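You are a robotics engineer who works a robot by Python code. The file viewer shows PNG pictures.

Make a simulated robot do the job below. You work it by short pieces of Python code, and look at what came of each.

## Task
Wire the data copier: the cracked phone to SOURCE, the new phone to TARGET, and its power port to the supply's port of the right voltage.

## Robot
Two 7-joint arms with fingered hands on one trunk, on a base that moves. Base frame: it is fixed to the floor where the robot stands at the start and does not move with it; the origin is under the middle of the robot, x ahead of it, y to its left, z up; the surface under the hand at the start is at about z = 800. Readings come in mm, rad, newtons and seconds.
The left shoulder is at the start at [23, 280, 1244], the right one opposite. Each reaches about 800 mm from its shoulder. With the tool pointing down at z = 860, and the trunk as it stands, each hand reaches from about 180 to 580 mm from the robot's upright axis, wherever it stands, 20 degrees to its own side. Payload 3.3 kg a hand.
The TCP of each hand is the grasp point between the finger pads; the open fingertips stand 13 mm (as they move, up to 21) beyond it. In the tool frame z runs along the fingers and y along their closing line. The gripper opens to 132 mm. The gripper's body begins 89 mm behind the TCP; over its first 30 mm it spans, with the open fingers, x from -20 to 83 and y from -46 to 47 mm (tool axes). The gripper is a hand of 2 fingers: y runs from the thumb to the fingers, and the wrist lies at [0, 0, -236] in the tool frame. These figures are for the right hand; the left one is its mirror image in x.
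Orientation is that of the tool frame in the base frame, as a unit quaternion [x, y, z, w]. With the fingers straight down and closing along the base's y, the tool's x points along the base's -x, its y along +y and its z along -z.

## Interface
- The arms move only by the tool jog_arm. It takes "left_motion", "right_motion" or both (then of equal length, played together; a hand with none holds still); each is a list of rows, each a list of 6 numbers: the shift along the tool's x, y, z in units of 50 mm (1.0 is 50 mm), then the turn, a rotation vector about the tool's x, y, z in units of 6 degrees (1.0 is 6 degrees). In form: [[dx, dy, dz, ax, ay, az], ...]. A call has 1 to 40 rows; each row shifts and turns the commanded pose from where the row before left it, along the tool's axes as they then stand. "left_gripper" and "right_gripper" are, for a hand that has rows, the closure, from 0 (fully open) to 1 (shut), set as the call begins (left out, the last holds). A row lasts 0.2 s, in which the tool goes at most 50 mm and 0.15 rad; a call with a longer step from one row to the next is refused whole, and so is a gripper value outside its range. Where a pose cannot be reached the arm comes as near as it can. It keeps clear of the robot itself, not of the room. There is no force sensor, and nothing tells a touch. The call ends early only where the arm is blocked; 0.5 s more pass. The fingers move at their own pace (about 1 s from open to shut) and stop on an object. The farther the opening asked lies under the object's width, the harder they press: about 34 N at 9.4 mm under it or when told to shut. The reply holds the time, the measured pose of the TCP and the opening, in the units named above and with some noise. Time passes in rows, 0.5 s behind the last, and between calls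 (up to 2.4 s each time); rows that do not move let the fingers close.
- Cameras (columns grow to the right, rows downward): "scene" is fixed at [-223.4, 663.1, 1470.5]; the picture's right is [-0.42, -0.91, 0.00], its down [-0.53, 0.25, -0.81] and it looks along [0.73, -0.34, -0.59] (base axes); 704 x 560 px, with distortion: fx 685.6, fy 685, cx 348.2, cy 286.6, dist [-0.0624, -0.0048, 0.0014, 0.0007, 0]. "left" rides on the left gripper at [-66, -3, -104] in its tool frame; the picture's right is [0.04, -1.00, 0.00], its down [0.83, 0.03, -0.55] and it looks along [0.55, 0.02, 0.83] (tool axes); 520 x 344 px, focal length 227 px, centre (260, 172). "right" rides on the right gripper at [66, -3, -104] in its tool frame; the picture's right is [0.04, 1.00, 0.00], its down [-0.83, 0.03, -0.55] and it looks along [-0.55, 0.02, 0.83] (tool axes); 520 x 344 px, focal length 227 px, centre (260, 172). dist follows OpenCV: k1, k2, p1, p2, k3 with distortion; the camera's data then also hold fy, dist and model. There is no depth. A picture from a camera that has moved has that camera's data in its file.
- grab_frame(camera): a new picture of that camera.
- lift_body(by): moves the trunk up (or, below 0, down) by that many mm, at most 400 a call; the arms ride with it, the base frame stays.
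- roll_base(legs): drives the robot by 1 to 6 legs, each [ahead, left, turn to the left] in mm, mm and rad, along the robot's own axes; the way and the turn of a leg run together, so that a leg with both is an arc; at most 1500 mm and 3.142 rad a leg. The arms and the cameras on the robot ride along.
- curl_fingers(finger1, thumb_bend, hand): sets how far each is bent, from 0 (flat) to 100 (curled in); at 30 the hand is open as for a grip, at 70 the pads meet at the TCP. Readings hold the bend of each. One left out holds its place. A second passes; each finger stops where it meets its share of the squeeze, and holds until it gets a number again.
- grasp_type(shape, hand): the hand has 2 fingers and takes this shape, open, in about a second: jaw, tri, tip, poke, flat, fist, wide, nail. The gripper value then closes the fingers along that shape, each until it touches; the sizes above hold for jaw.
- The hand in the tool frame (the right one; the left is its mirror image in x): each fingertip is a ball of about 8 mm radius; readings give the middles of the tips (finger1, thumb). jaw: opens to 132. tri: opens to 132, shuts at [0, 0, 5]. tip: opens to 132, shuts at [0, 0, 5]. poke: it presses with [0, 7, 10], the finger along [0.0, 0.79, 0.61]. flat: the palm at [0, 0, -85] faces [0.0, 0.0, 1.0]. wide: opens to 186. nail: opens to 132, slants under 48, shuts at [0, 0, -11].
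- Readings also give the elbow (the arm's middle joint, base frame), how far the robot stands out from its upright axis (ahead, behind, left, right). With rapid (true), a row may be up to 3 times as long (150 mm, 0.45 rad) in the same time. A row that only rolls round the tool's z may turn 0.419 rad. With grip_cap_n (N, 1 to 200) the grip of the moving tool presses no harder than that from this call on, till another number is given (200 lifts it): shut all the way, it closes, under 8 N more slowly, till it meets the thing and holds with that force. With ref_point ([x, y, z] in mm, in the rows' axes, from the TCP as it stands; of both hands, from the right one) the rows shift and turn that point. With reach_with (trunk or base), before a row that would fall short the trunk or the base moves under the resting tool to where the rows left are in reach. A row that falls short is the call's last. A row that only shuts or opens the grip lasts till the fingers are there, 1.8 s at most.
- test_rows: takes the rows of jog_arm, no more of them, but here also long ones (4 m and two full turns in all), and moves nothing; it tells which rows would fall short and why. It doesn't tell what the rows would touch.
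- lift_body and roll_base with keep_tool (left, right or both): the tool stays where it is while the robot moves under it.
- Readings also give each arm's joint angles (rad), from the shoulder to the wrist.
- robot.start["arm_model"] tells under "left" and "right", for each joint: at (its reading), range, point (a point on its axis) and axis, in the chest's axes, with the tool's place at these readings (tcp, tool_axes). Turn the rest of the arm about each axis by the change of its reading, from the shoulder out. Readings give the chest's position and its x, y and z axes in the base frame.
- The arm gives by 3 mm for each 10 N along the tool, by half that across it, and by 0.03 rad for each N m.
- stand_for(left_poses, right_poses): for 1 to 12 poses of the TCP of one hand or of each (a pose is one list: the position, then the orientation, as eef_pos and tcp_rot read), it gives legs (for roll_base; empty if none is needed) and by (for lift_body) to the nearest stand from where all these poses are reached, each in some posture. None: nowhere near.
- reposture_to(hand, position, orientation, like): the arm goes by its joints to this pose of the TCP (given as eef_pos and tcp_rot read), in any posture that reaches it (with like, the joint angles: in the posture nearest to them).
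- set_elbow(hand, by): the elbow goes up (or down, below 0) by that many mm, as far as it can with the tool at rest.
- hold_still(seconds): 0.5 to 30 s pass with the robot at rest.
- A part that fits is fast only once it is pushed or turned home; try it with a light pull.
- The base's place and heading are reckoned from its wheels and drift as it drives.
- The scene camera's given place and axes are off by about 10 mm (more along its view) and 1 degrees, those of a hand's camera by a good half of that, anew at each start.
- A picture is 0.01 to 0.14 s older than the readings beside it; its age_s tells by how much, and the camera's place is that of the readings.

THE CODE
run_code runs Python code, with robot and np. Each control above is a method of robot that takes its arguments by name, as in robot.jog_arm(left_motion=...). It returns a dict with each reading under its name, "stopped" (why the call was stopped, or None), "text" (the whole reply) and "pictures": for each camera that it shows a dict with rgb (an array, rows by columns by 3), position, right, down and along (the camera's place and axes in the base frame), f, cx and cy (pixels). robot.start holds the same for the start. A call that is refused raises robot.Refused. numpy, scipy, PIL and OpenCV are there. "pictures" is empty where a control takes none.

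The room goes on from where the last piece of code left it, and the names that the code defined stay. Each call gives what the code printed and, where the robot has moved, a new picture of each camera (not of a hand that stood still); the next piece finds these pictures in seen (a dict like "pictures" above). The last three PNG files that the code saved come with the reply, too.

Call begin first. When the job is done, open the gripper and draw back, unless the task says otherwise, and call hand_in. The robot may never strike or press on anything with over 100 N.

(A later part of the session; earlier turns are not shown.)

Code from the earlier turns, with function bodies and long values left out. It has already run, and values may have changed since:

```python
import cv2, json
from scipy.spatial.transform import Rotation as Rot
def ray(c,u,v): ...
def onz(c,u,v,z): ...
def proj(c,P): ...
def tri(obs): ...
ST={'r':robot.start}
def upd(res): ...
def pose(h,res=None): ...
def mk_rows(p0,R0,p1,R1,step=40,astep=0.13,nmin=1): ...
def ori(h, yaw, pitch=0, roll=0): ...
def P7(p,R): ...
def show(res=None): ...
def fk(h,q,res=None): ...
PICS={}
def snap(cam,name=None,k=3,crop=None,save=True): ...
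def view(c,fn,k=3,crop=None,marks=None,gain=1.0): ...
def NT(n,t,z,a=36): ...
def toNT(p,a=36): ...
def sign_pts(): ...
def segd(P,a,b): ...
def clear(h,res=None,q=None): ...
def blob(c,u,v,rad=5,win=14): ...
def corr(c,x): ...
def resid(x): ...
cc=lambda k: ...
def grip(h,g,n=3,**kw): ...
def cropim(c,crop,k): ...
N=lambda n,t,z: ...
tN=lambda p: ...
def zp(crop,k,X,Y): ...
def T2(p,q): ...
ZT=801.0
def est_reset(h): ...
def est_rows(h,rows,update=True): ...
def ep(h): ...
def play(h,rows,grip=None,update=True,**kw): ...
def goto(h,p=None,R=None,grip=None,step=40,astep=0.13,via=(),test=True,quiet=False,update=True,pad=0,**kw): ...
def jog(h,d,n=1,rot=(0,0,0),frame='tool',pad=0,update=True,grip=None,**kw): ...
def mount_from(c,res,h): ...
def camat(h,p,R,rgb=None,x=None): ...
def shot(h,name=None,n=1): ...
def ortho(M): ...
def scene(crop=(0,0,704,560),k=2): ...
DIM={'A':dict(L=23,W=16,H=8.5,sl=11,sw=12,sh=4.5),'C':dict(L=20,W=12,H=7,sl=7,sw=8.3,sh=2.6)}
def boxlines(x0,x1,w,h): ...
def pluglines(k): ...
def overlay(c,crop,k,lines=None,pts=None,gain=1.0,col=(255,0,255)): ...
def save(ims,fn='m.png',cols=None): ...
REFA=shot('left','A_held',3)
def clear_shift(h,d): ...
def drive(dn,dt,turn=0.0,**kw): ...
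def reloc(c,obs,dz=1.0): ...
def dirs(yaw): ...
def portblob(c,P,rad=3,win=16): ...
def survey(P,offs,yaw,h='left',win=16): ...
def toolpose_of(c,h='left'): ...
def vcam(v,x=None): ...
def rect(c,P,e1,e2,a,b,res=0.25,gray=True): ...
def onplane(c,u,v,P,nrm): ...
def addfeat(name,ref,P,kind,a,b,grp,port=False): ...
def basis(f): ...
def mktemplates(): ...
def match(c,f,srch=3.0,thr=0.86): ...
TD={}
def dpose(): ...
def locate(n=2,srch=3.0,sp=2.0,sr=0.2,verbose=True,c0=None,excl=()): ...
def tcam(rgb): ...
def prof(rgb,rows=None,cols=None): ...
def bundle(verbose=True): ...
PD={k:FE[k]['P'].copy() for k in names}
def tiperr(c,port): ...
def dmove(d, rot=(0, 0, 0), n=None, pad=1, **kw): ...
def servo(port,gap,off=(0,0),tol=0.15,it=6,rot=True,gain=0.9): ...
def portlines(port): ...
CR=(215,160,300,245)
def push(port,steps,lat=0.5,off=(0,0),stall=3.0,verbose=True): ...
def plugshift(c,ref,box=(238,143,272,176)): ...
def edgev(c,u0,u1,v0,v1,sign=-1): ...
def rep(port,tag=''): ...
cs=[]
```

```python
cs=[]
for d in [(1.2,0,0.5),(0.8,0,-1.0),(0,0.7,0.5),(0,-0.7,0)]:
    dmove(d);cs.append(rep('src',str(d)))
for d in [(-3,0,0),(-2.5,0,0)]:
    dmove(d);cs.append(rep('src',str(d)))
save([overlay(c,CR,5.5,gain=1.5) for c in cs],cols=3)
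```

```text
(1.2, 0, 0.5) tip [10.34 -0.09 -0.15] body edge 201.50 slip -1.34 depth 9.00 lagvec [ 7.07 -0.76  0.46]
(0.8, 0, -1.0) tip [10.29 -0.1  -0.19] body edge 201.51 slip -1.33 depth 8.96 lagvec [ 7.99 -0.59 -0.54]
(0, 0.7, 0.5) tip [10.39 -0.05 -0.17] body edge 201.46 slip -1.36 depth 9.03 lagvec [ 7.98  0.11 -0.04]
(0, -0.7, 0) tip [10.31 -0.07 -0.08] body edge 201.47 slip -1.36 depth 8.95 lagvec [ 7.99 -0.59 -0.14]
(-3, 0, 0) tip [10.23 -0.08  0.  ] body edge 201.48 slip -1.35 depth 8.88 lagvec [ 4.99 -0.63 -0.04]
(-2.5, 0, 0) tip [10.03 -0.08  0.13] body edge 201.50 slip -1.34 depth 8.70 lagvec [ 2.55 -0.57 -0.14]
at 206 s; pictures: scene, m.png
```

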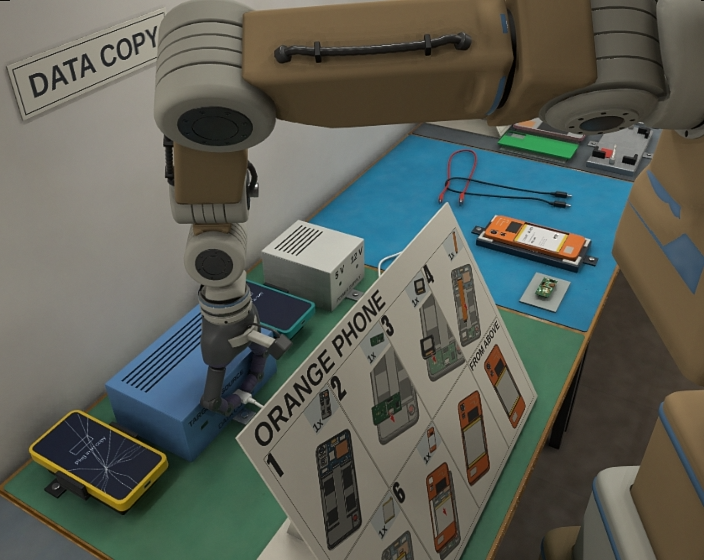

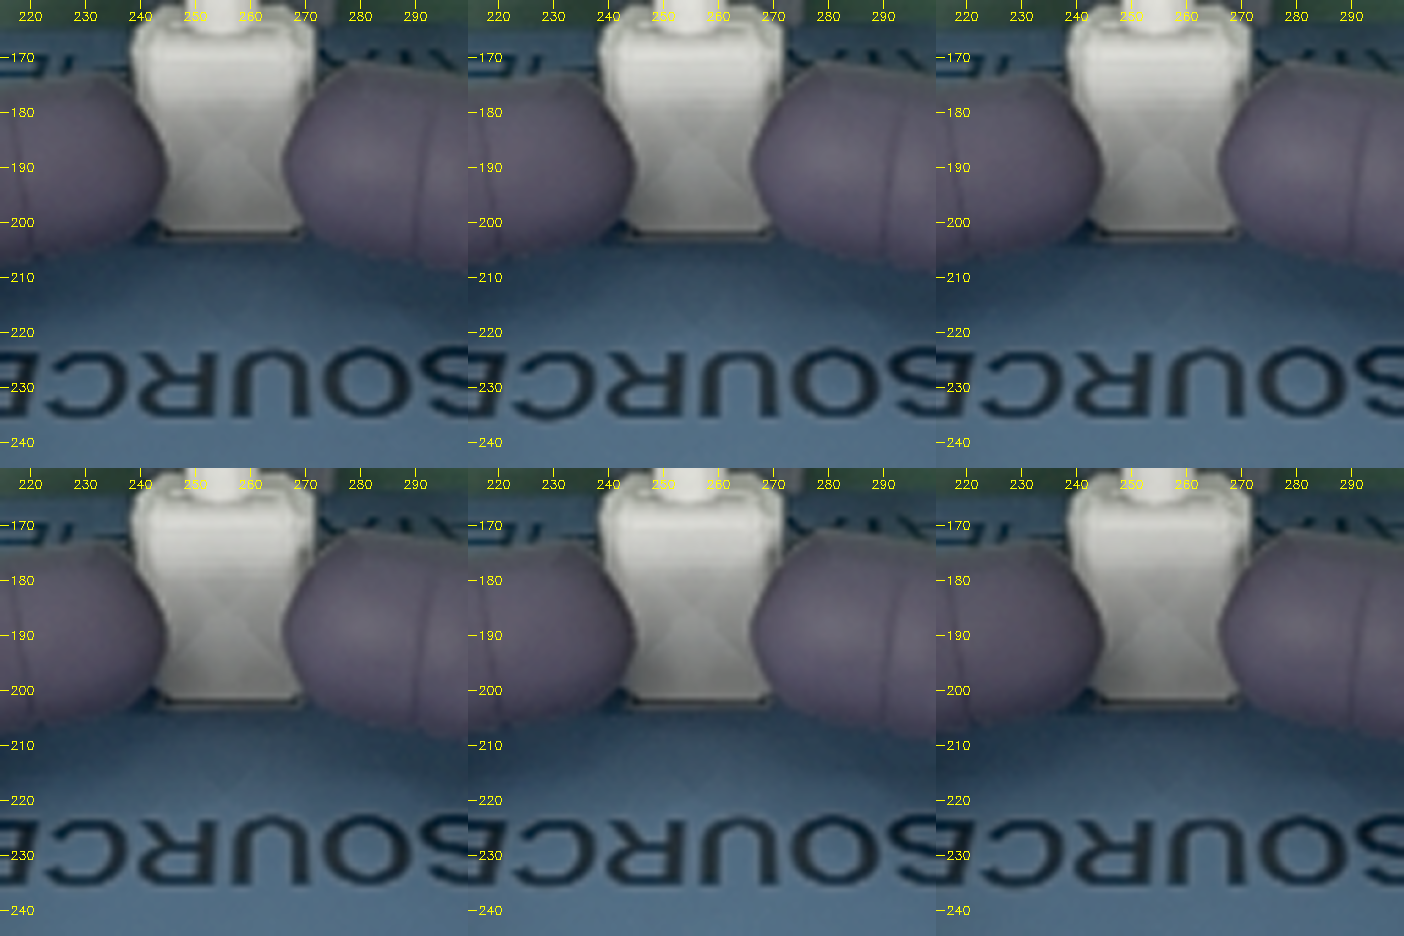

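```python
dmove((-1.3,0.3,0));grip('left',0.8,4)
c0=locate(excl=('src',))
dmove((-5.5,0,-2.5));c1=locate(excl=('src',));print(tiperr(c1,'src'))
def bodyfront(c,port,kind='A',u=(250,264),vr=None):
    zt=PD[port][2]+DIM[kind]['H']/2-0.6;u0,v0=proj(c,PD[port]+[-1.5,0,zt-PD[port][2]])
    vb=edgev(c,int(u0)-4,int(u0)+5,int(v0)-7,int(v0)+6);return onz(c,u0,vb,zt)[0]-PD[port][0]
print('body front gap',bodyfront(c0,'src'),bodyfront(c1,'src'))
grip('left',1.0,6,grip_cap_n=30);c2=locate(excl=('src',));print(bodyfront(c2,'src'))
cs=[c0,c1,c2]
for d in [(2,0,0),(2,0,0.5),(1.5,0,-1),(1.5,0,0.5)]:
    dmove(d);c=locate(verbose=False,excl=('src',));cs.append(c);print(d,tiperr(c,'src'),'gap',bodyfront(c,'src'),'lag',tN(ep('left')[0]-pose('left')[0]))
save([overlay(c,(215,150,300,235),4.5,gain=1.5) for c in cs],cols=4)
```

```text
grip 0.8 open 23.8 [[-0.5, 18.3, -11.8], [0.2, -18.4, -11.5]] [70.0, 53.0]
loc 5 rms 0.08 corr [ 2.18  0.25  0.16 -0.05 -0.2   0.03] sd [0.16 0.04 0.13]
loc 4 rms 0.01 corr [ 0.85 -0.1   0.07 -0.01 -0.01 -0.02] sd [0.24 0.06 0.19]
[ 6.24  0.38 -2.07]
body front gap -1.308123105938762 -1.6703633693018674
grip 1.0 open 10.5 [[0.2, 11.9, -11.7], [-0.2, -13.2, -13.2]] [73.0, 57.0]
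loc 4 rms 0.02 corr [-0.25  0.23 -0.37  0.03 -0.02  0.08] sd [0.24 0.06 0.19]
-1.5221798390696222
(2, 0, 0) [ 6.15  0.61 -2.53] gap -1.4587078427905453 lag [ 2.19 -1.63 -0.33]
(2, 0, 0.5) [ 6.39  0.56 -2.47] gap -1.2091872191480206 lag [ 4.05 -1.63  0.17]
(1.5, 0, -1) [ 6.78  0.65 -2.99] gap -1.3254510474870358 lag [ 4.42 -1.31 -1.24]
(1.5, 0, 0.5) [ 7.07  0.66 -3.02] gap -1.568342900992775 lag [ 5.62 -1.2  -0.85]
at 213 s; pictures: scene, left, m.png
```

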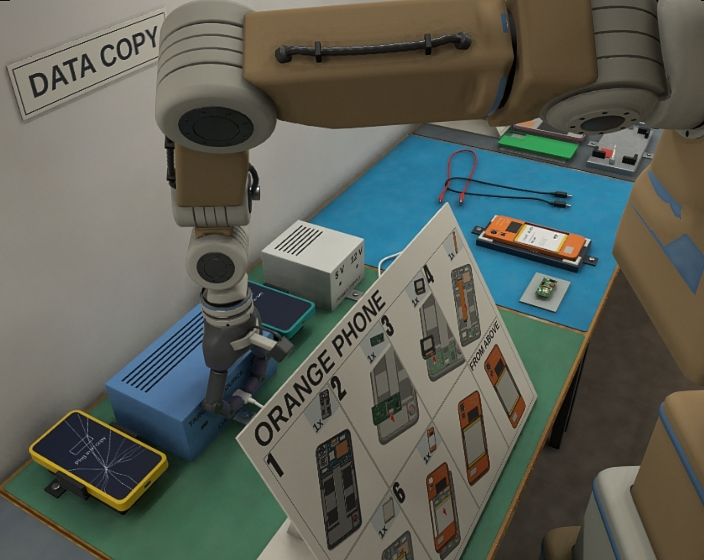

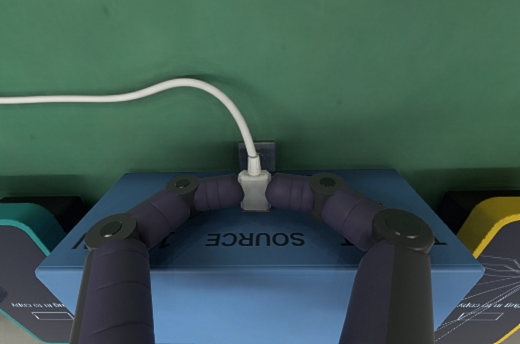

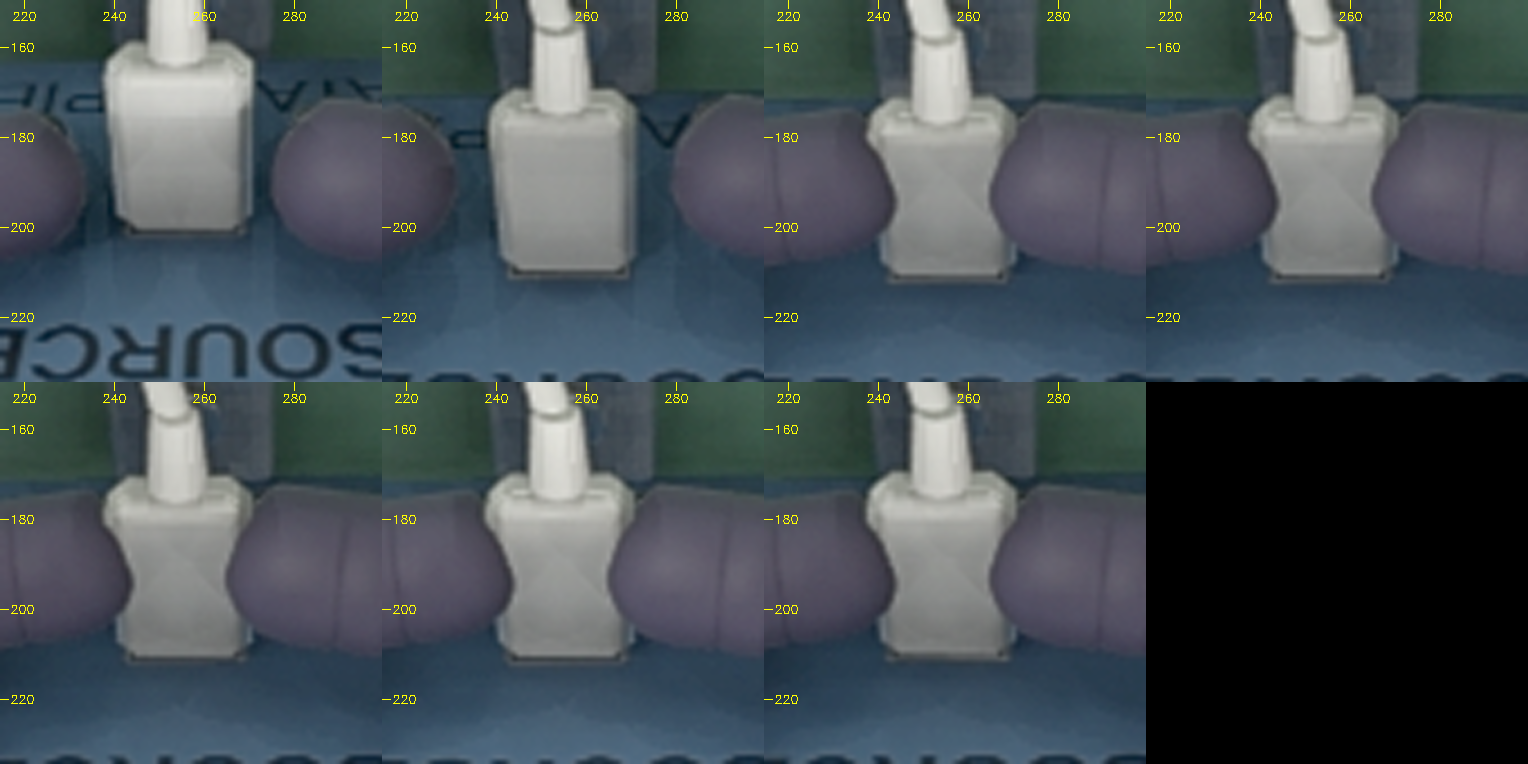

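```python
cs=[]
def step(port,d,kind='A'):
    dmove(d);c=locate(verbose=False,excl=(port,));cs.append(c);print(d,tiperr(c,port),'gap %.2f'%bodyfront(c,port,kind),'lag',tN(ep('left')[0]-pose('left')[0]),'open',ST['r']['left_opening']);return c
for d in [(1.5,0,0.8),(1.2,0,-0.8),(0,0.6,0.6),(-4,0,0),(-4,0,0),(-1.5,0,0),(2,0,0)]: step('src',d)
save([overlay(c,(215,150,300,235),4.5,gain=1.5) for c in cs],cols=4)
```

```text
(1.5, 0, 0.8) [ 7.22  0.66 -2.49] gap -1.07 lag [ 8.11 -0.66  0.05] open 10.6
(1.2, 0, -0.8) [ 7.42  0.63 -2.77] gap -1.10 lag [ 9.23 -0.59 -0.25] open 10.6
(0, 0.6, 0.6) [ 7.56  0.67 -2.55] gap -1.40 lag [ 9.02 -0.1  -0.05] open 10.4
few features []
(-4, 0, 0) [ 3.56  0.67 -2.55] gap -4.73 lag [ 5.38 -0.15  0.14] open 10.4
few features []
(-4, 0, 0) [-0.44  0.67 -2.55] gap -5.32 lag [ 2.   -0.02  0.34] open 10.4
few features []
(-1.5, 0, 0) [-1.94  0.67 -2.55] gap -3.38 lag [ 0.66 -1.38 -0.66] open 10.4
few features []
(2, 0, 0) [ 0.06  0.67 -2.55] gap -6.14 lag [ 2.66 -1.35 -0.66] open 10.4
at 216 s; pictures: scene, m.png
```

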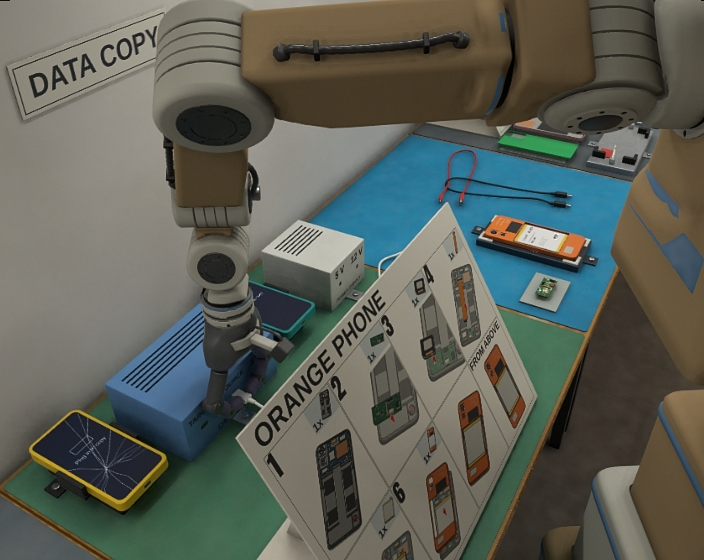

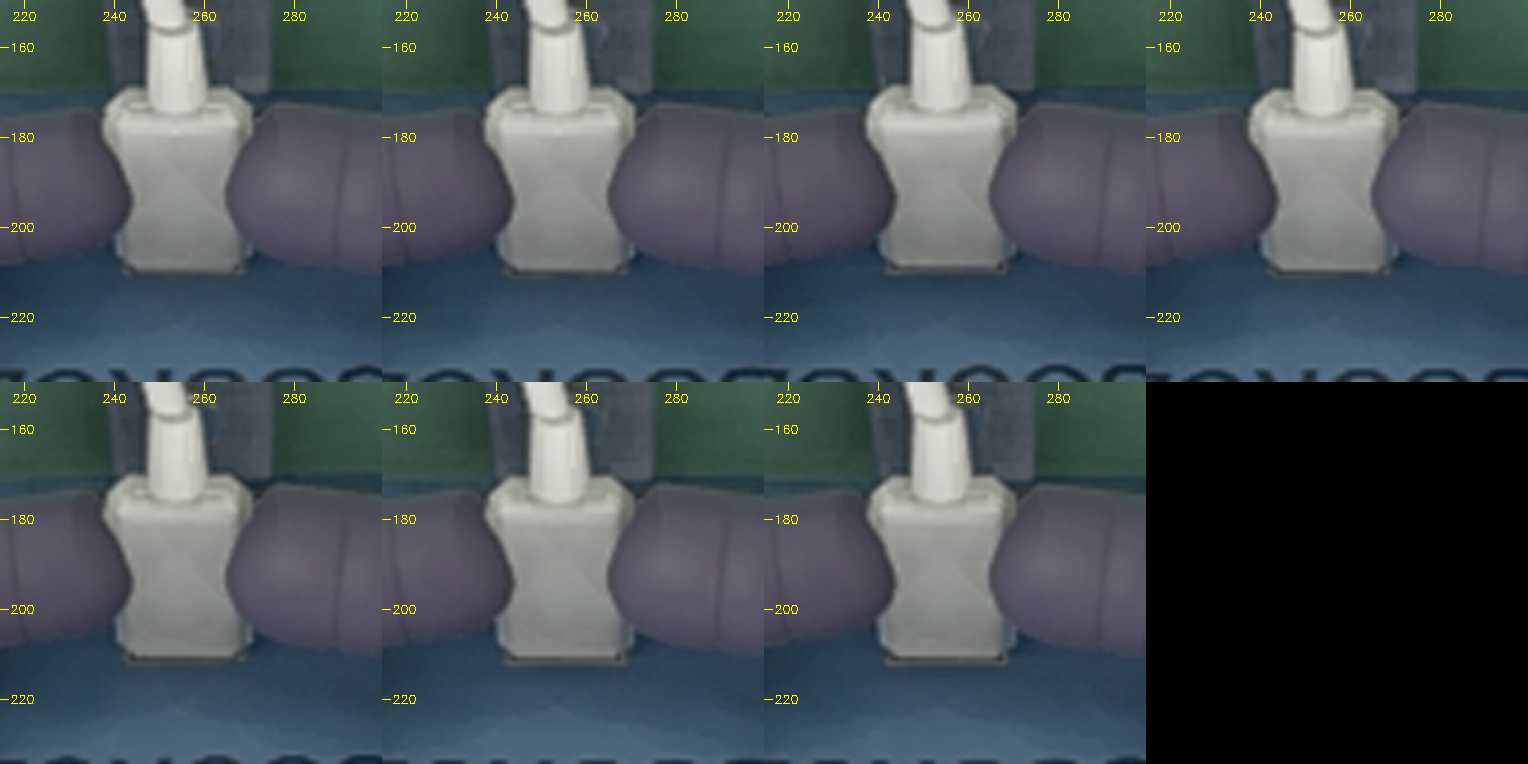

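```python
_locate=locate
def locate(n=2,srch=3.0,verbose=True,excl=(),**kw):
    c0=shot('left',n=n)
    import io,contextlib
    for s_,sp in [(srch,2.0),(6.5,5.0),(13,10)]:
        with contextlib.redirect_stdout(io.StringIO()) as f:
            keep=dict(TD);c=_locate(n,s_,sp=sp,verbose=verbose,c0=c0,excl=excl,**kw)
        if len(c.get('feats',[]))>=3:break
        if s_!=13:TD.update(keep)
    if f.getvalue():print(f.getvalue().strip())
    return c
jog('left',[-1,0,0],update=False);grip('left',0.78,4)
jog('left',[-8,0,-25],4);est_reset('left')
c=locate();print('gap',bodyfront(c,'src'))
save([overlay(c,(150,100,370,260),6,gain=1.4)],'m2.png')
goto('left',N(600,120,960),ori('left',35.3),via=[(N(610,215,910),None)]);print(clear('left'))
view(shot('left','X1'),'z1.png',3)
```

```text
grip 0.78 open 29.9 [[-0.1, 21.7, -10.3], [0.1, -23.0, -11.0]] [67.0, 50.0]
loc 9 rms 0.06 corr [ 8.02 -0.68  1.44 -0.03 -0.01  0.02] sd [0.05 0.04 0.06]
gap -1.180192534755065
left NT [599.97 119.64 961.44] innov [ 0.26 -0.45  2.1 ] [-0.29  0.15  0.08] q [1.005, 1.735, -1.251, 2.023, -1.309, -0.024, 1.319] elb [257.4, 552.2, 1321.3] open 29.8
{'upper': 171, 'fore': 182, 'wrist': 143, 'hand': 92, 'cam': 45}
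at 221 s; pictures: scene, left, m2.png, z1.png
```

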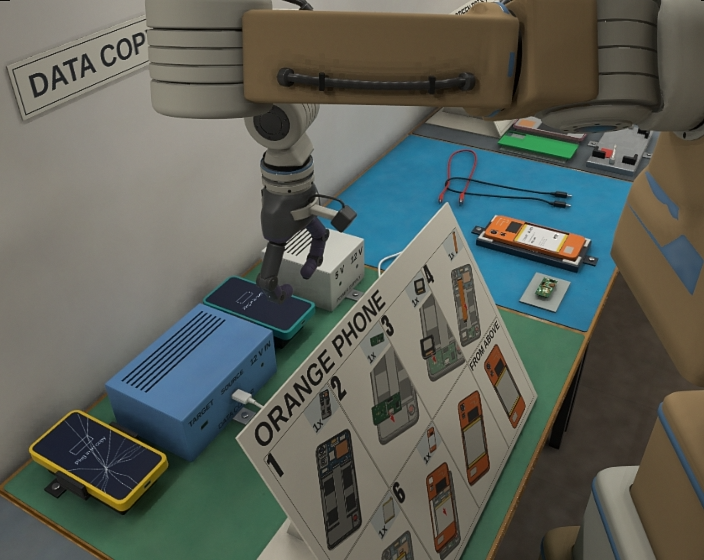

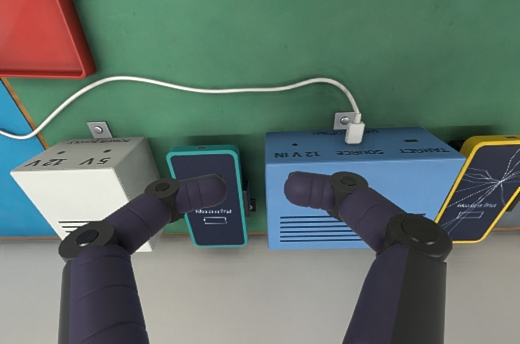

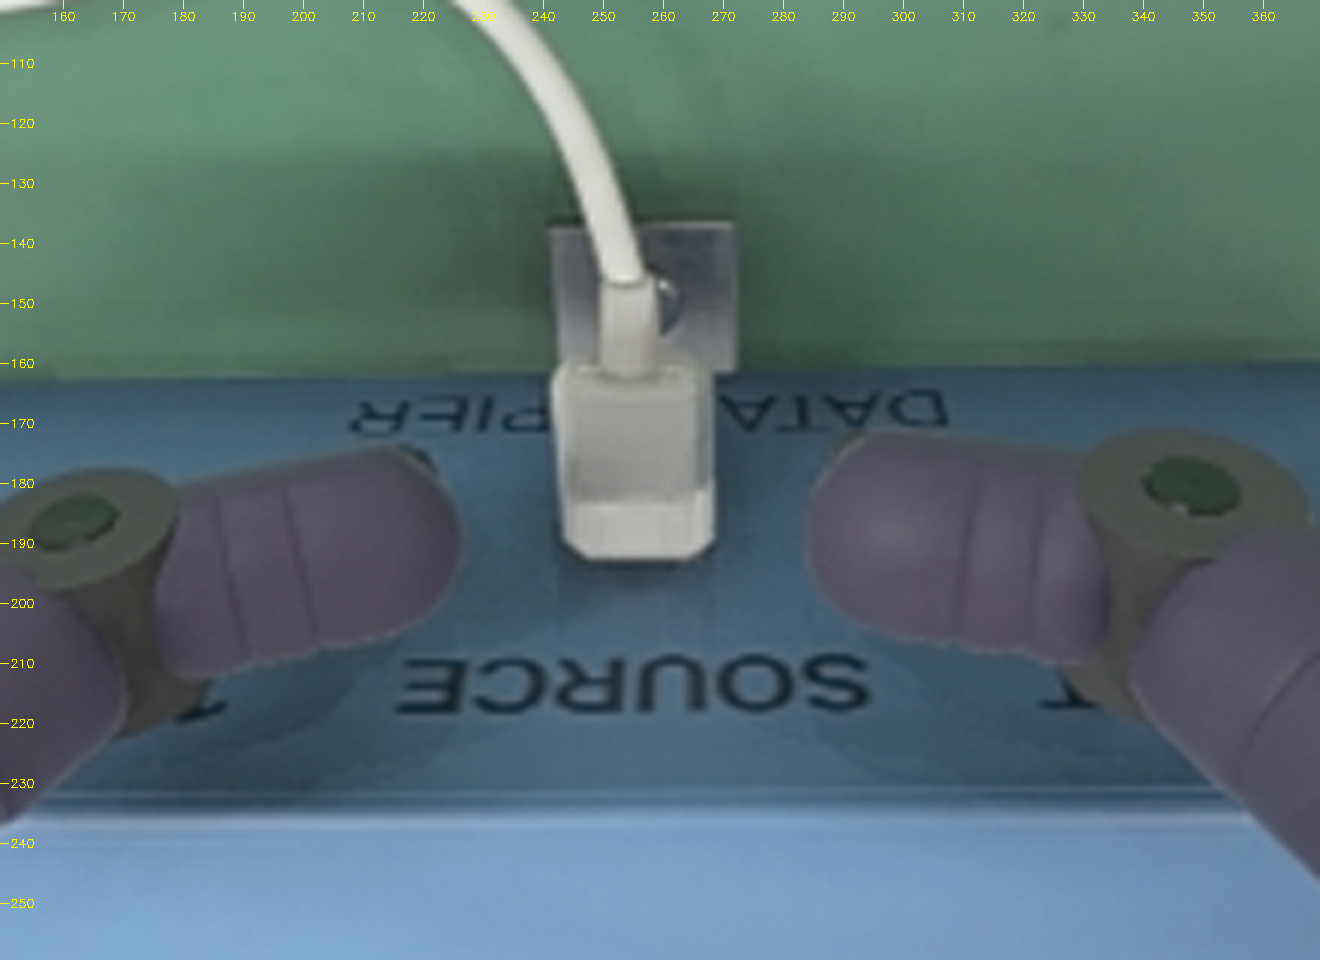

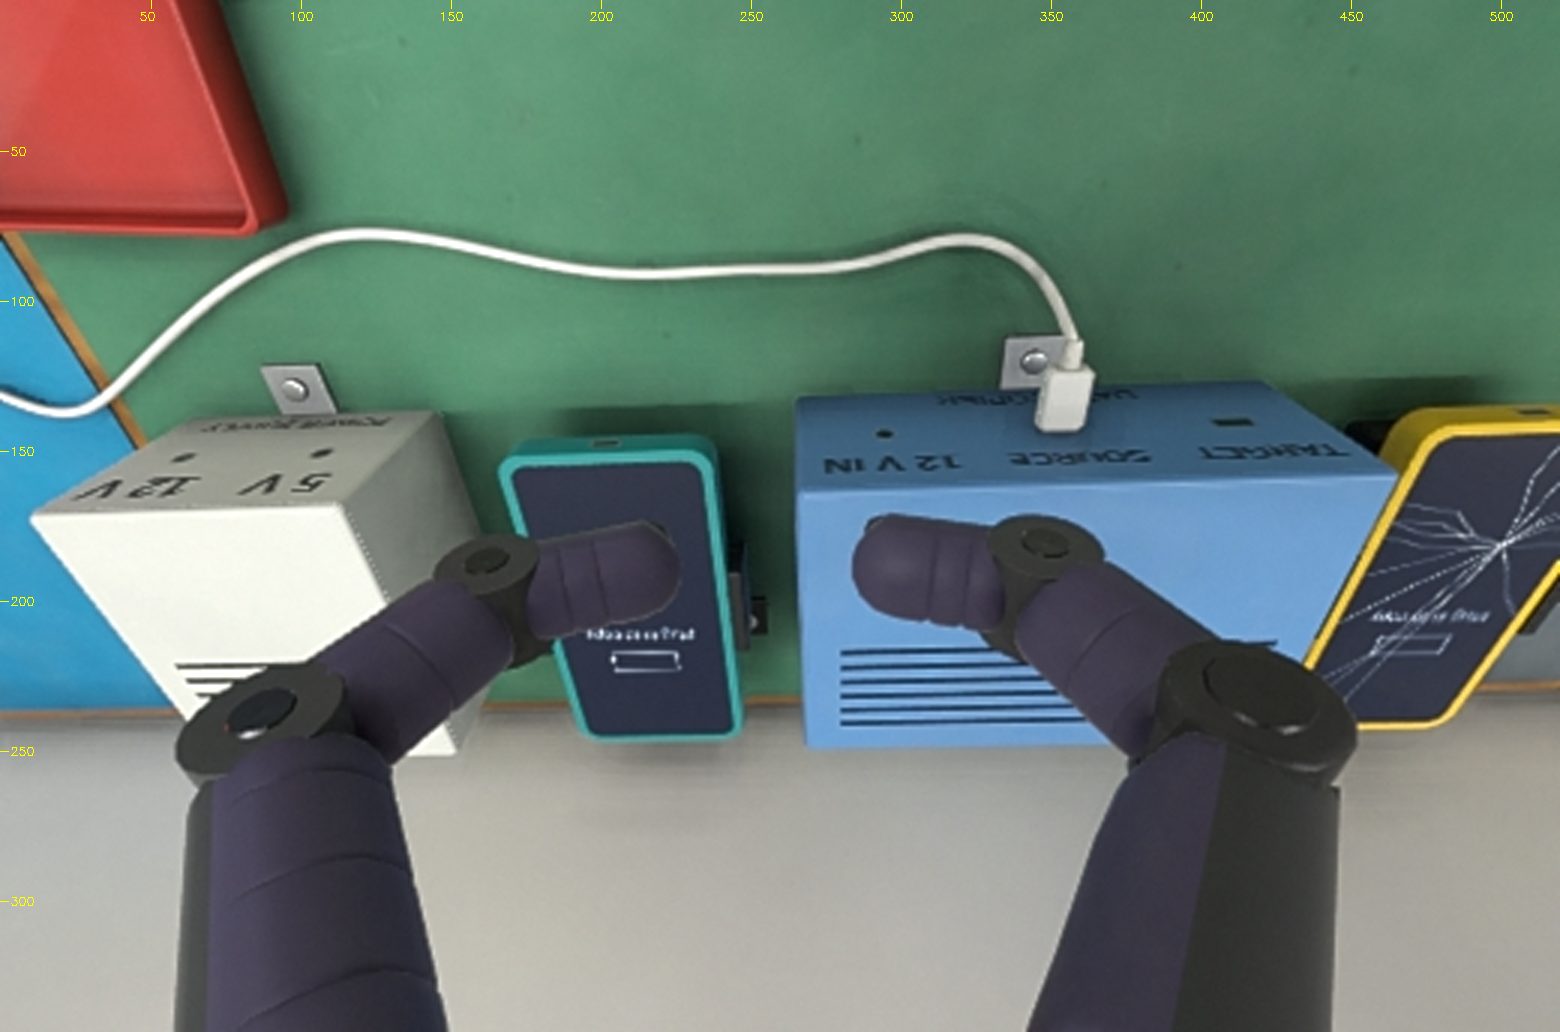

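```python
goto('left',N(615,100,925),ori('left',35.3))
drive(0,-340)
view(shot('left','X2'),'z1.png',3)
```

```text
left NT [615.36  99.69 924.78] innov [ 1.06 -0.1  -0.5 ] [ 0.11  0.4  -0.13] q [0.955, 1.606, -1.292, 1.876, -1.239, -0.08, 1.279] elb [285.3, 540.5, 1299.6] open 29.8
base [  31.53 -337.22] -23.09019914377218 left [ 612.47 -245.45  924.2 ] {'upper': 174, 'fore': 187, 'wrist': 247, 'hand': 230, 'cam': 225}
at 225 s; pictures: scene, right, left, z1.png
```

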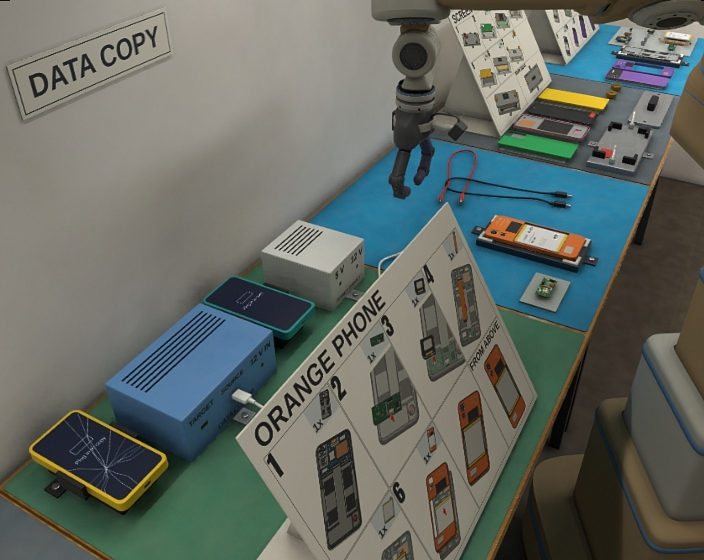

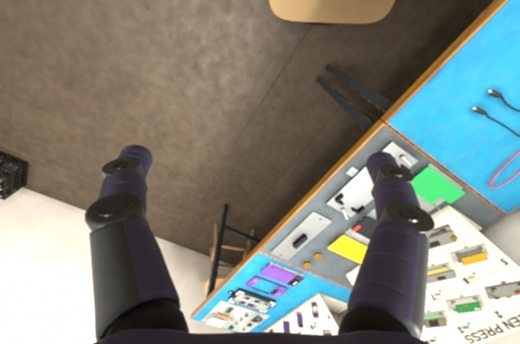

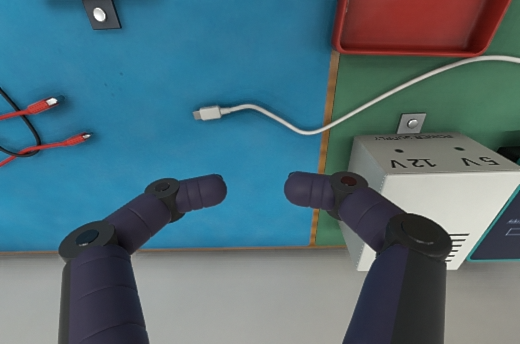

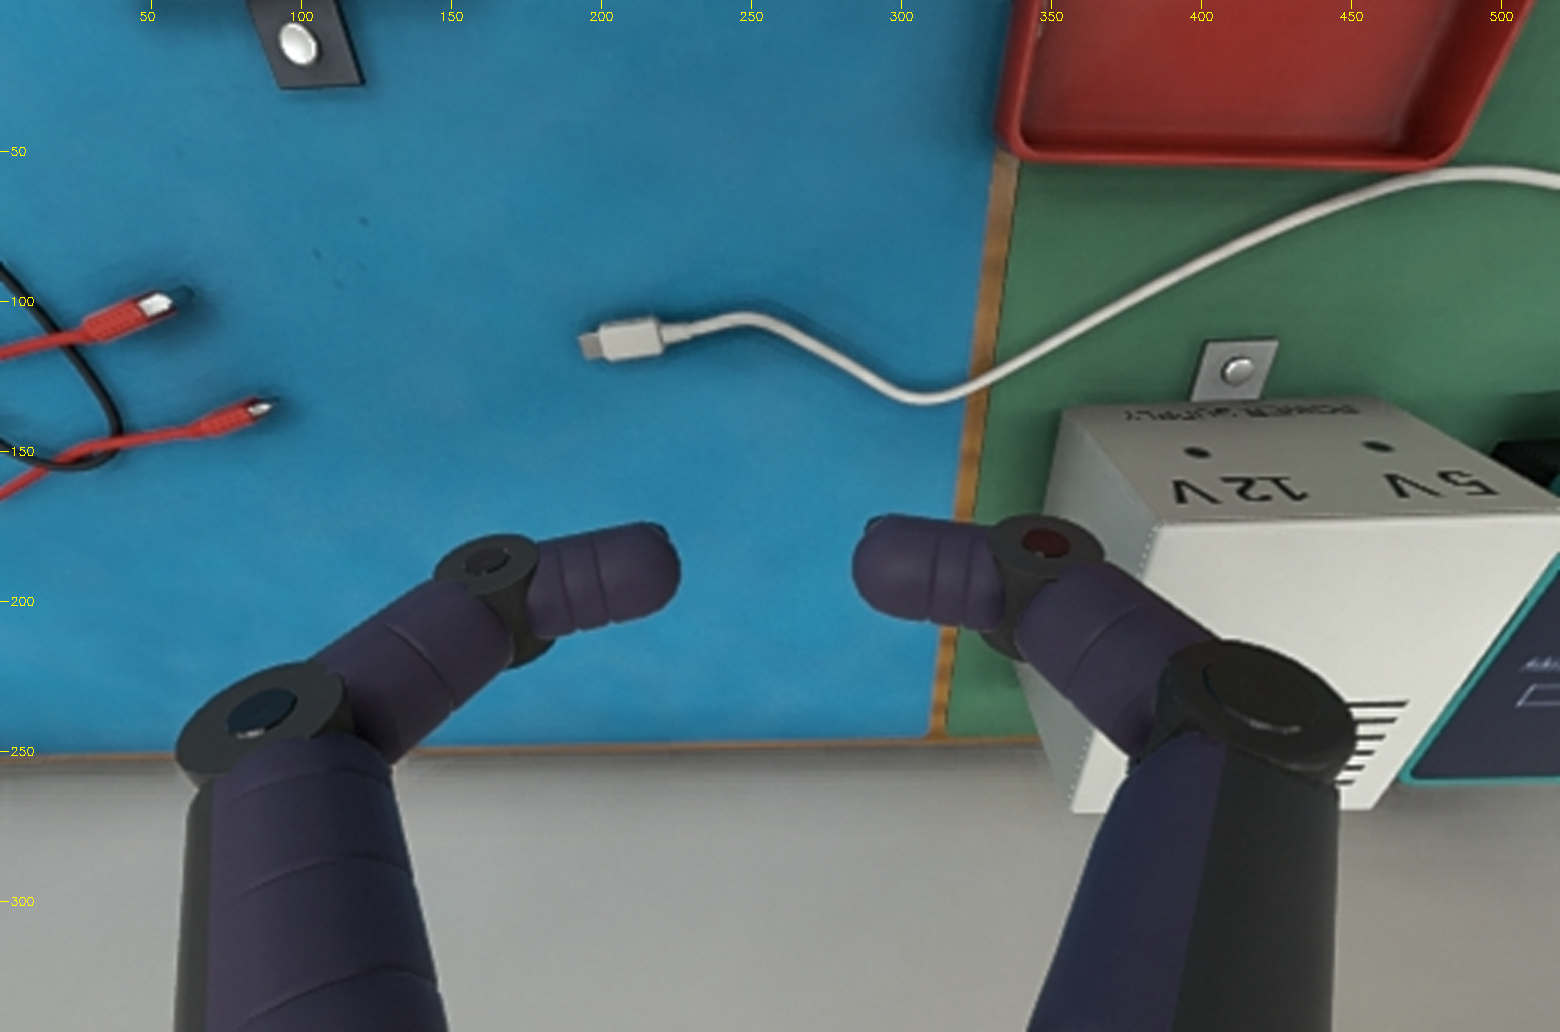

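```python
c=PICS['X2']
fC=onz(c,199,114,ZT+6.5);rC=onz(c,220,111.5,ZT+6.5);yawC=np.degrees(np.arctan2(*(fC-rC)[1::-1]));print(tN(fC),tN(rC),yawC)
m=(fC+rC)/2
goto('left',[m[0],m[1],822],ori('left',yawC),via=[([m[0],m[1],880],ori('left',yawC))],step=20)
c=shot('left','X3',3);save([overlay(c,(200,110,320,210),10)])
```

```text
[ 616.06 -304.17  807.5 ] [ 614.15 -282.96  807.5 ] -49.562598768394274
left NT [ 615.42 -291.66  821.35] innov [-1.05  2.15 -0.8 ] [-0.01  0.26  0.02] q [0.796, 1.302, -1.344, 1.562, -1.033, -0.183, -0.279] elb [527.7, 214.9, 1234.1] open 29.8
at 228 s; pictures: scene, left, m.png
```

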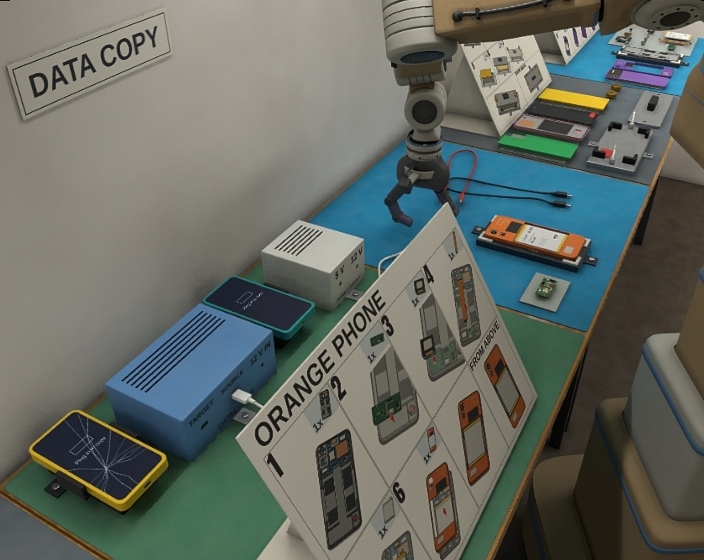

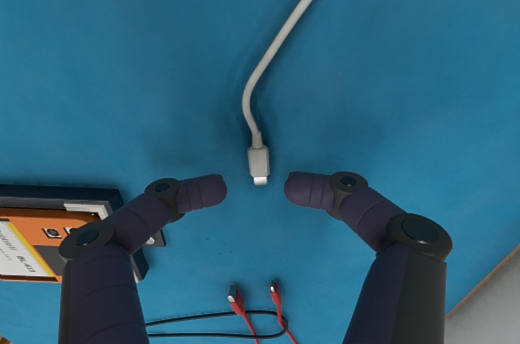

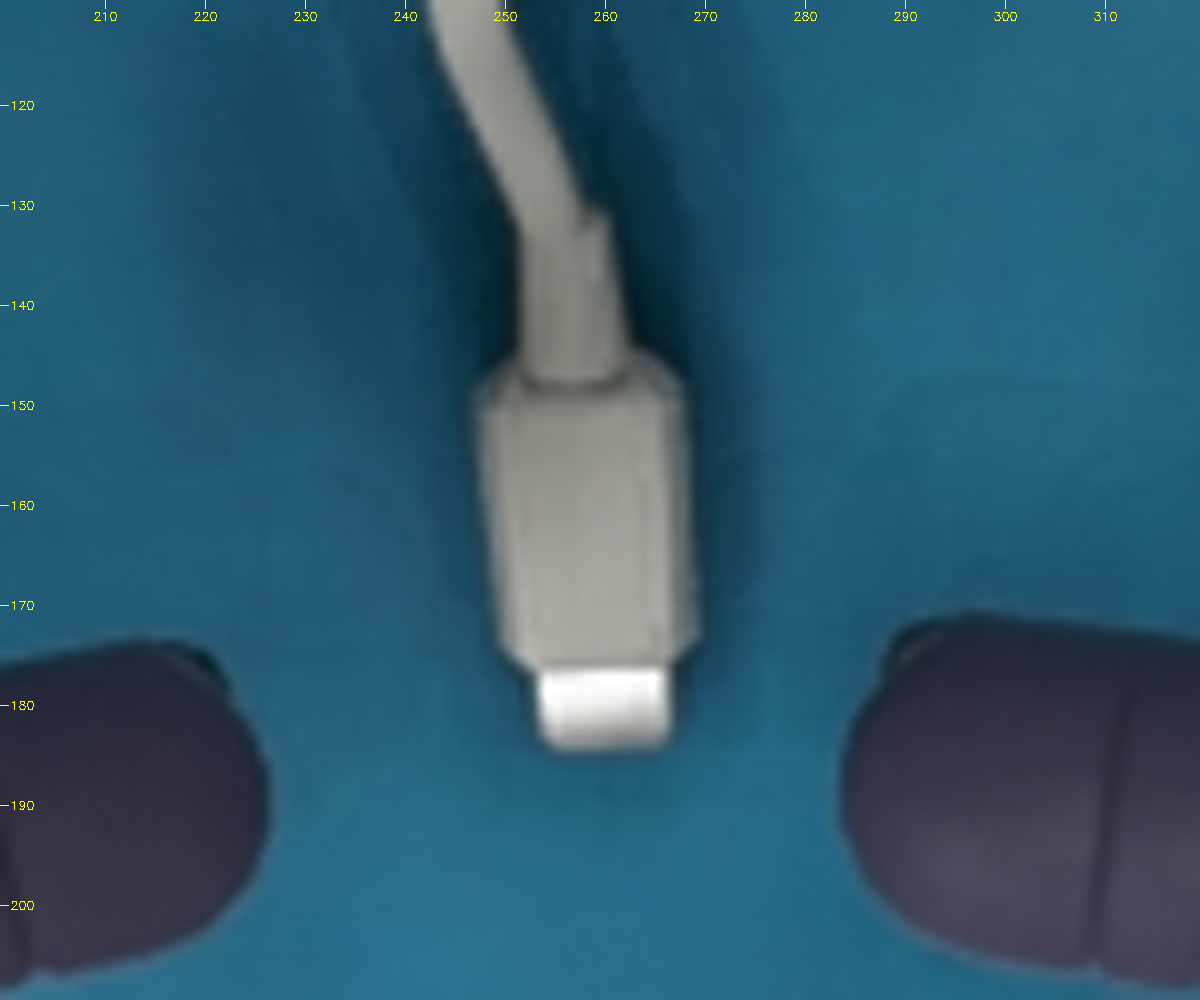

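```python
c=PICS['X3']
tC=onz(c,260.2,184.5,ZT+4.3);fC=onz(c,259.6,176.2,ZT+6.5);bC=onz(c,257.2,149.5,ZT+6.5);rC=onz(c,255.9,131,ZT+3.5)
yawC=np.degrees(np.arctan2(*(tC-bC)[1::-1]));print(yawC,np.linalg.norm((tC-fC)[:2]),np.linalg.norm(fC-bC),'w',np.linalg.norm(onz(c,253.3,180,ZT+4.8)-onz(c,266.7,180,ZT+4.8)),np.linalg.norm(onz(c,248.3,162,ZT+4.5)-onz(c,269,162,ZT+4.5)))
Rp=Rot.from_euler('z',yawC,degrees=True);g=fC+Rp.apply([-12,0,0])
goto('left',[g[0],g[1],803],ori('left',yawC),step=6,grip=0.83)
c=shot('left');print('front in tool',c['tR'].inv().apply(onz(c,*proj(c,fC),ZT+6.5)-c['tp']))
save([overlay(c,(215,140,295,220),8,pts=[fC,tC,bC])])
```

```text
-47.94133250460234 8.097084337475653 18.80823677387442 w 8.575116248525894 12.608023607627016
left NT [ 617.23 -289.68  803.18] innov [ 1.4  -1.01  0.4 ] [ 0.21 -0.09 -0.22] q [0.757, 1.271, -1.356, 1.506, -0.972, -0.187, -0.286] elb [530.8, 208.6, 1226.4] open 20.6
front in tool [11.23  0.14 -4.33]
at 230 s; pictures: scene, left, m.png
```

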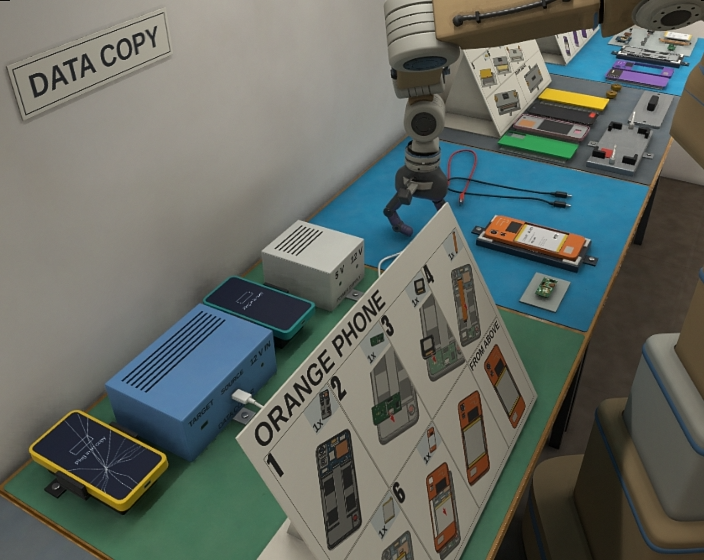

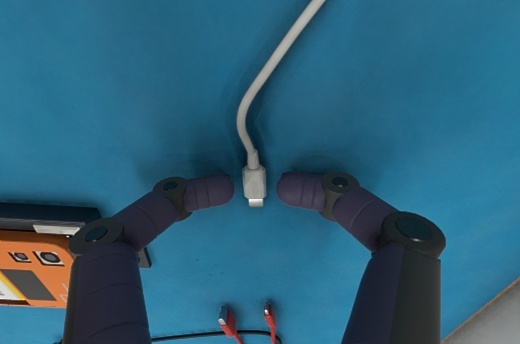

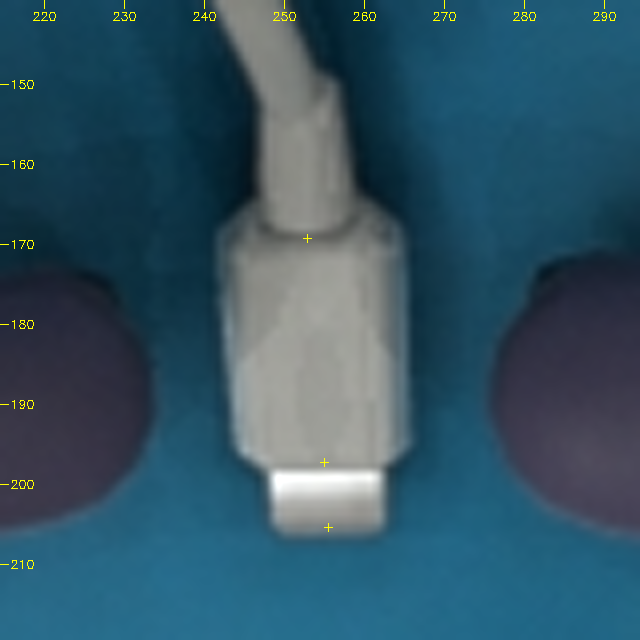

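```python
def nailpick(down=7,caps=(5,12,25),lift=14,crop=(215,140,295,225)):
    r_=jog('left',[0,0,down],4,update=False,pad=1);print(ep('left')[0],r_['left_eef_pos'])
    T=[overlay(shot('left'),crop,4.6)]
    grip('left',1.0,8,grip_cap_n=caps[0]);T.append(overlay(shot('left'),crop,4.6))
    jog('left',[0,0,-1.5],update=False)
    for cap in caps[1:]:grip('left',1.0,4,grip_cap_n=cap)
    c_on=shot('left',n=2);T.append(overlay(c_on,crop,4.6));print('z on mat',ST['r']['left_eef_pos'])
    jog('left',[0,0,-lift],3);c=shot('left',n=3);T.append(overlay(c,crop,4.6));print(ST['r']['left_opening'],ST['r']['left_fingertips'])
    save(T);return c
REFC=nailpick()
save([overlay(REFC,(230,145,280,220),14)],'m2.png')
```

```text
[671.14 120.26 796.18] [670.8, 118.9, 795.4]
grip 1.0 open 8.8 [[0.6, 11.8, -11.4], [0.1, -12.9, -12.5]] [73.0, 57.0]
grip 1.0 open 7.0 [[0.4, 11.4, -11.1], [-0.6, -12.2, -11.7]] [73.0, 58.0]
grip 1.0 open 6.6 [[0.4, 11.4, -11.1], [-0.6, -12.2, -11.7]] [73.0, 58.0]
z on mat [671.0, 118.6, 796.3]
6.5 [[0.4, 11.4, -11.1], [-0.6, -12.2, -11.7]]
at 236 s; pictures: scene, left, m.png, m2.png
```

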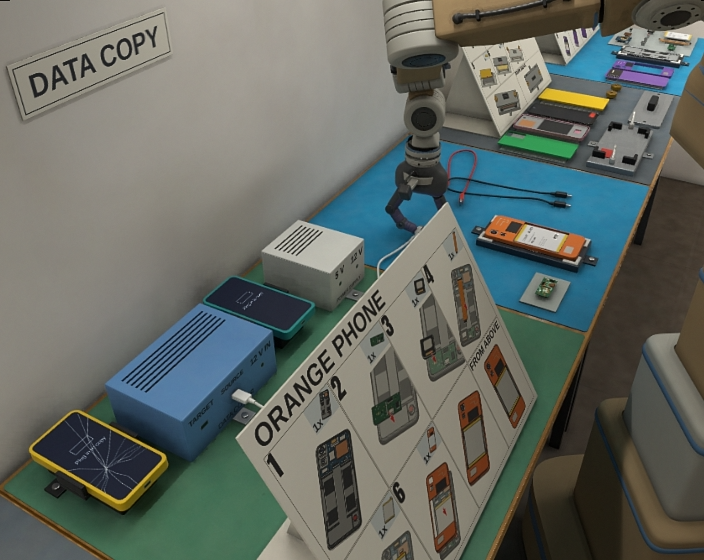

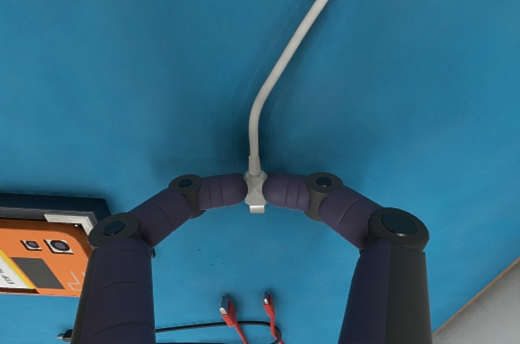

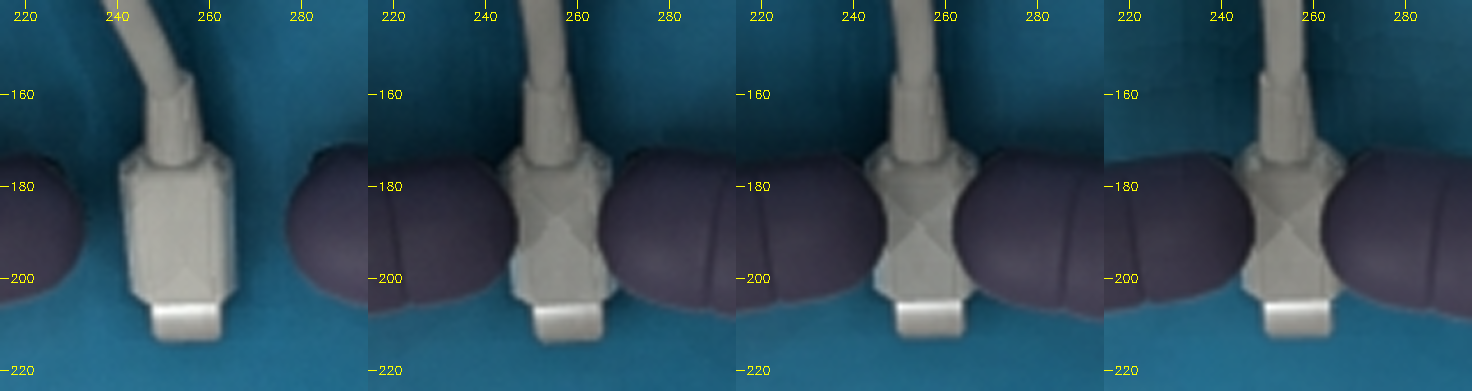

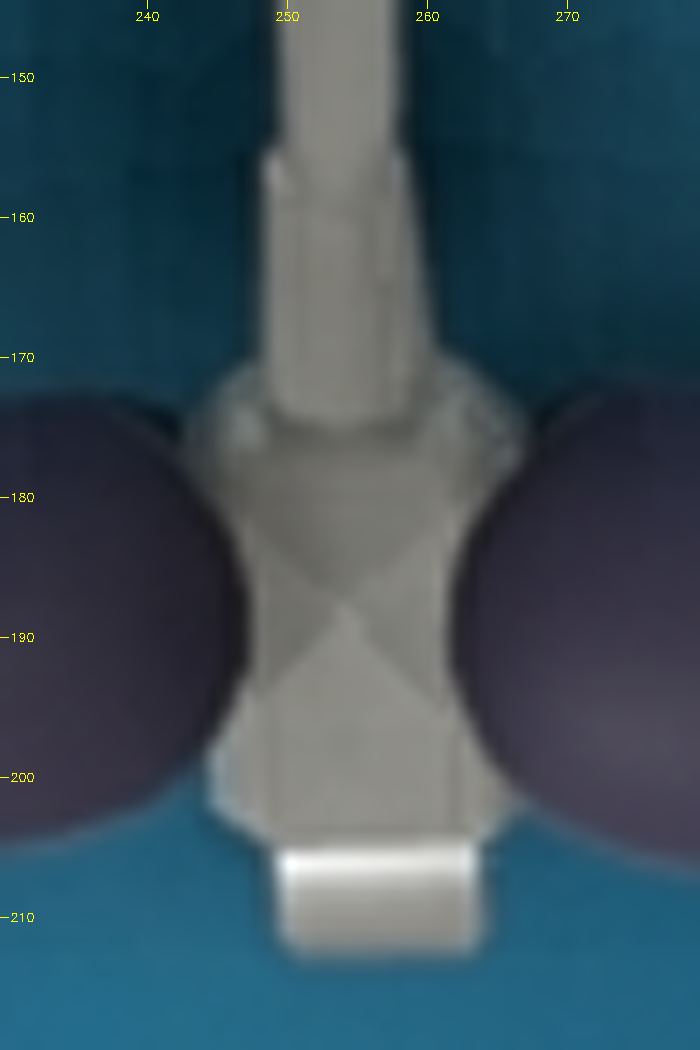

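```python
def hedges(c,v0,v1,u0,u1,ch=0):
    g=c['rgb'][v0:v1,u0:u1,ch].astype(float).mean(0);d=np.diff(g);out=[]
    for sg in (1,-1):
        i=int(np.argmax(sg*d));w=(sg*d[i-1:i+2]).clip(0);out.append(u0+i+0.5+(w@[-1,0,1])/w.sum())
    return np.array(out)
eA=hedges(REFA,208,212,240,275);eC=hedges(REFC,207,210,243,270);print(eA,np.diff(eA),eC,np.diff(eC))
tc=tcam(None)
print('A',np.linalg.norm(onz(tc,eA[0],209.5,-9.45)-onz(tc,eA[1],209.5,-9.45)))
vt=edgev(REFC,253,261,208,218);print('tip v',vt)
for zc in [-5.5,-6.45,-7.2]:
    print(zc,np.linalg.norm(onz(tc,eC[0],208,zc-1.2)-onz(tc,eC[1],208,zc-1.2)),onz(tc,eC.mean()+0.2,vt,zc-0.7),onz(tc,253.4,156,zc),onz(tc,256.3,204.7,zc-2.9))
goto('left',N(610,-230,900),ori('left',35.3),step=15,astep=0.1,via=[(ep('left')[0]+[0,0,40],None)])
drive(0,250);T=[scene((100,150,460,500),2)]
drive(0,240);T.append(scene((100,150,460,500),2));save(T)
```

```text
[246.15 268.3 ] [22.15] [249.24 263.81] [14.57]
A 12.274003500609805
tip v 212.50796812749005
-5.5 8.274090438376287 [21.09 -0.38 -6.2 ] [-16.12  -0.35  -5.5 ] [13.11 -0.55 -8.4 ]
-6.45 8.192468805147616 [20.18 -0.45 -7.15] [-16.66  -0.42  -6.45] [12.26 -0.61 -9.35]
-7.2 8.128030673651296 [19.46 -0.5  -7.9 ] [-17.09  -0.47  -7.2 ] [ 11.59  -0.66 -10.1 ]
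left NT [ 609.06 -229.12  899.85] innov [-1.65  0.22 -0.2 ] [ 0.03 -0.11  0.34] q [0.738, 1.627, -1.222, 1.868, -1.086, -0.101, 1.246] elb [477.8, 256.8, 1305.5] open 5.9
base [ 28.13 -85.22] -23.14749492328526 left [605.86  22.79 900.4 ] {'upper': 160, 'fore': 141, 'wrist': 112, 'hand': 95, 'cam': 70}
base [ 29.07 159.78] -23.20479070279834 left [604.05 264.23 900.7 ] {'upper': 160, 'fore': 144, 'wrist': 115, 'hand': 99, 'cam': 74}
at 245 s; pictures: scene, right, left, m.png
```

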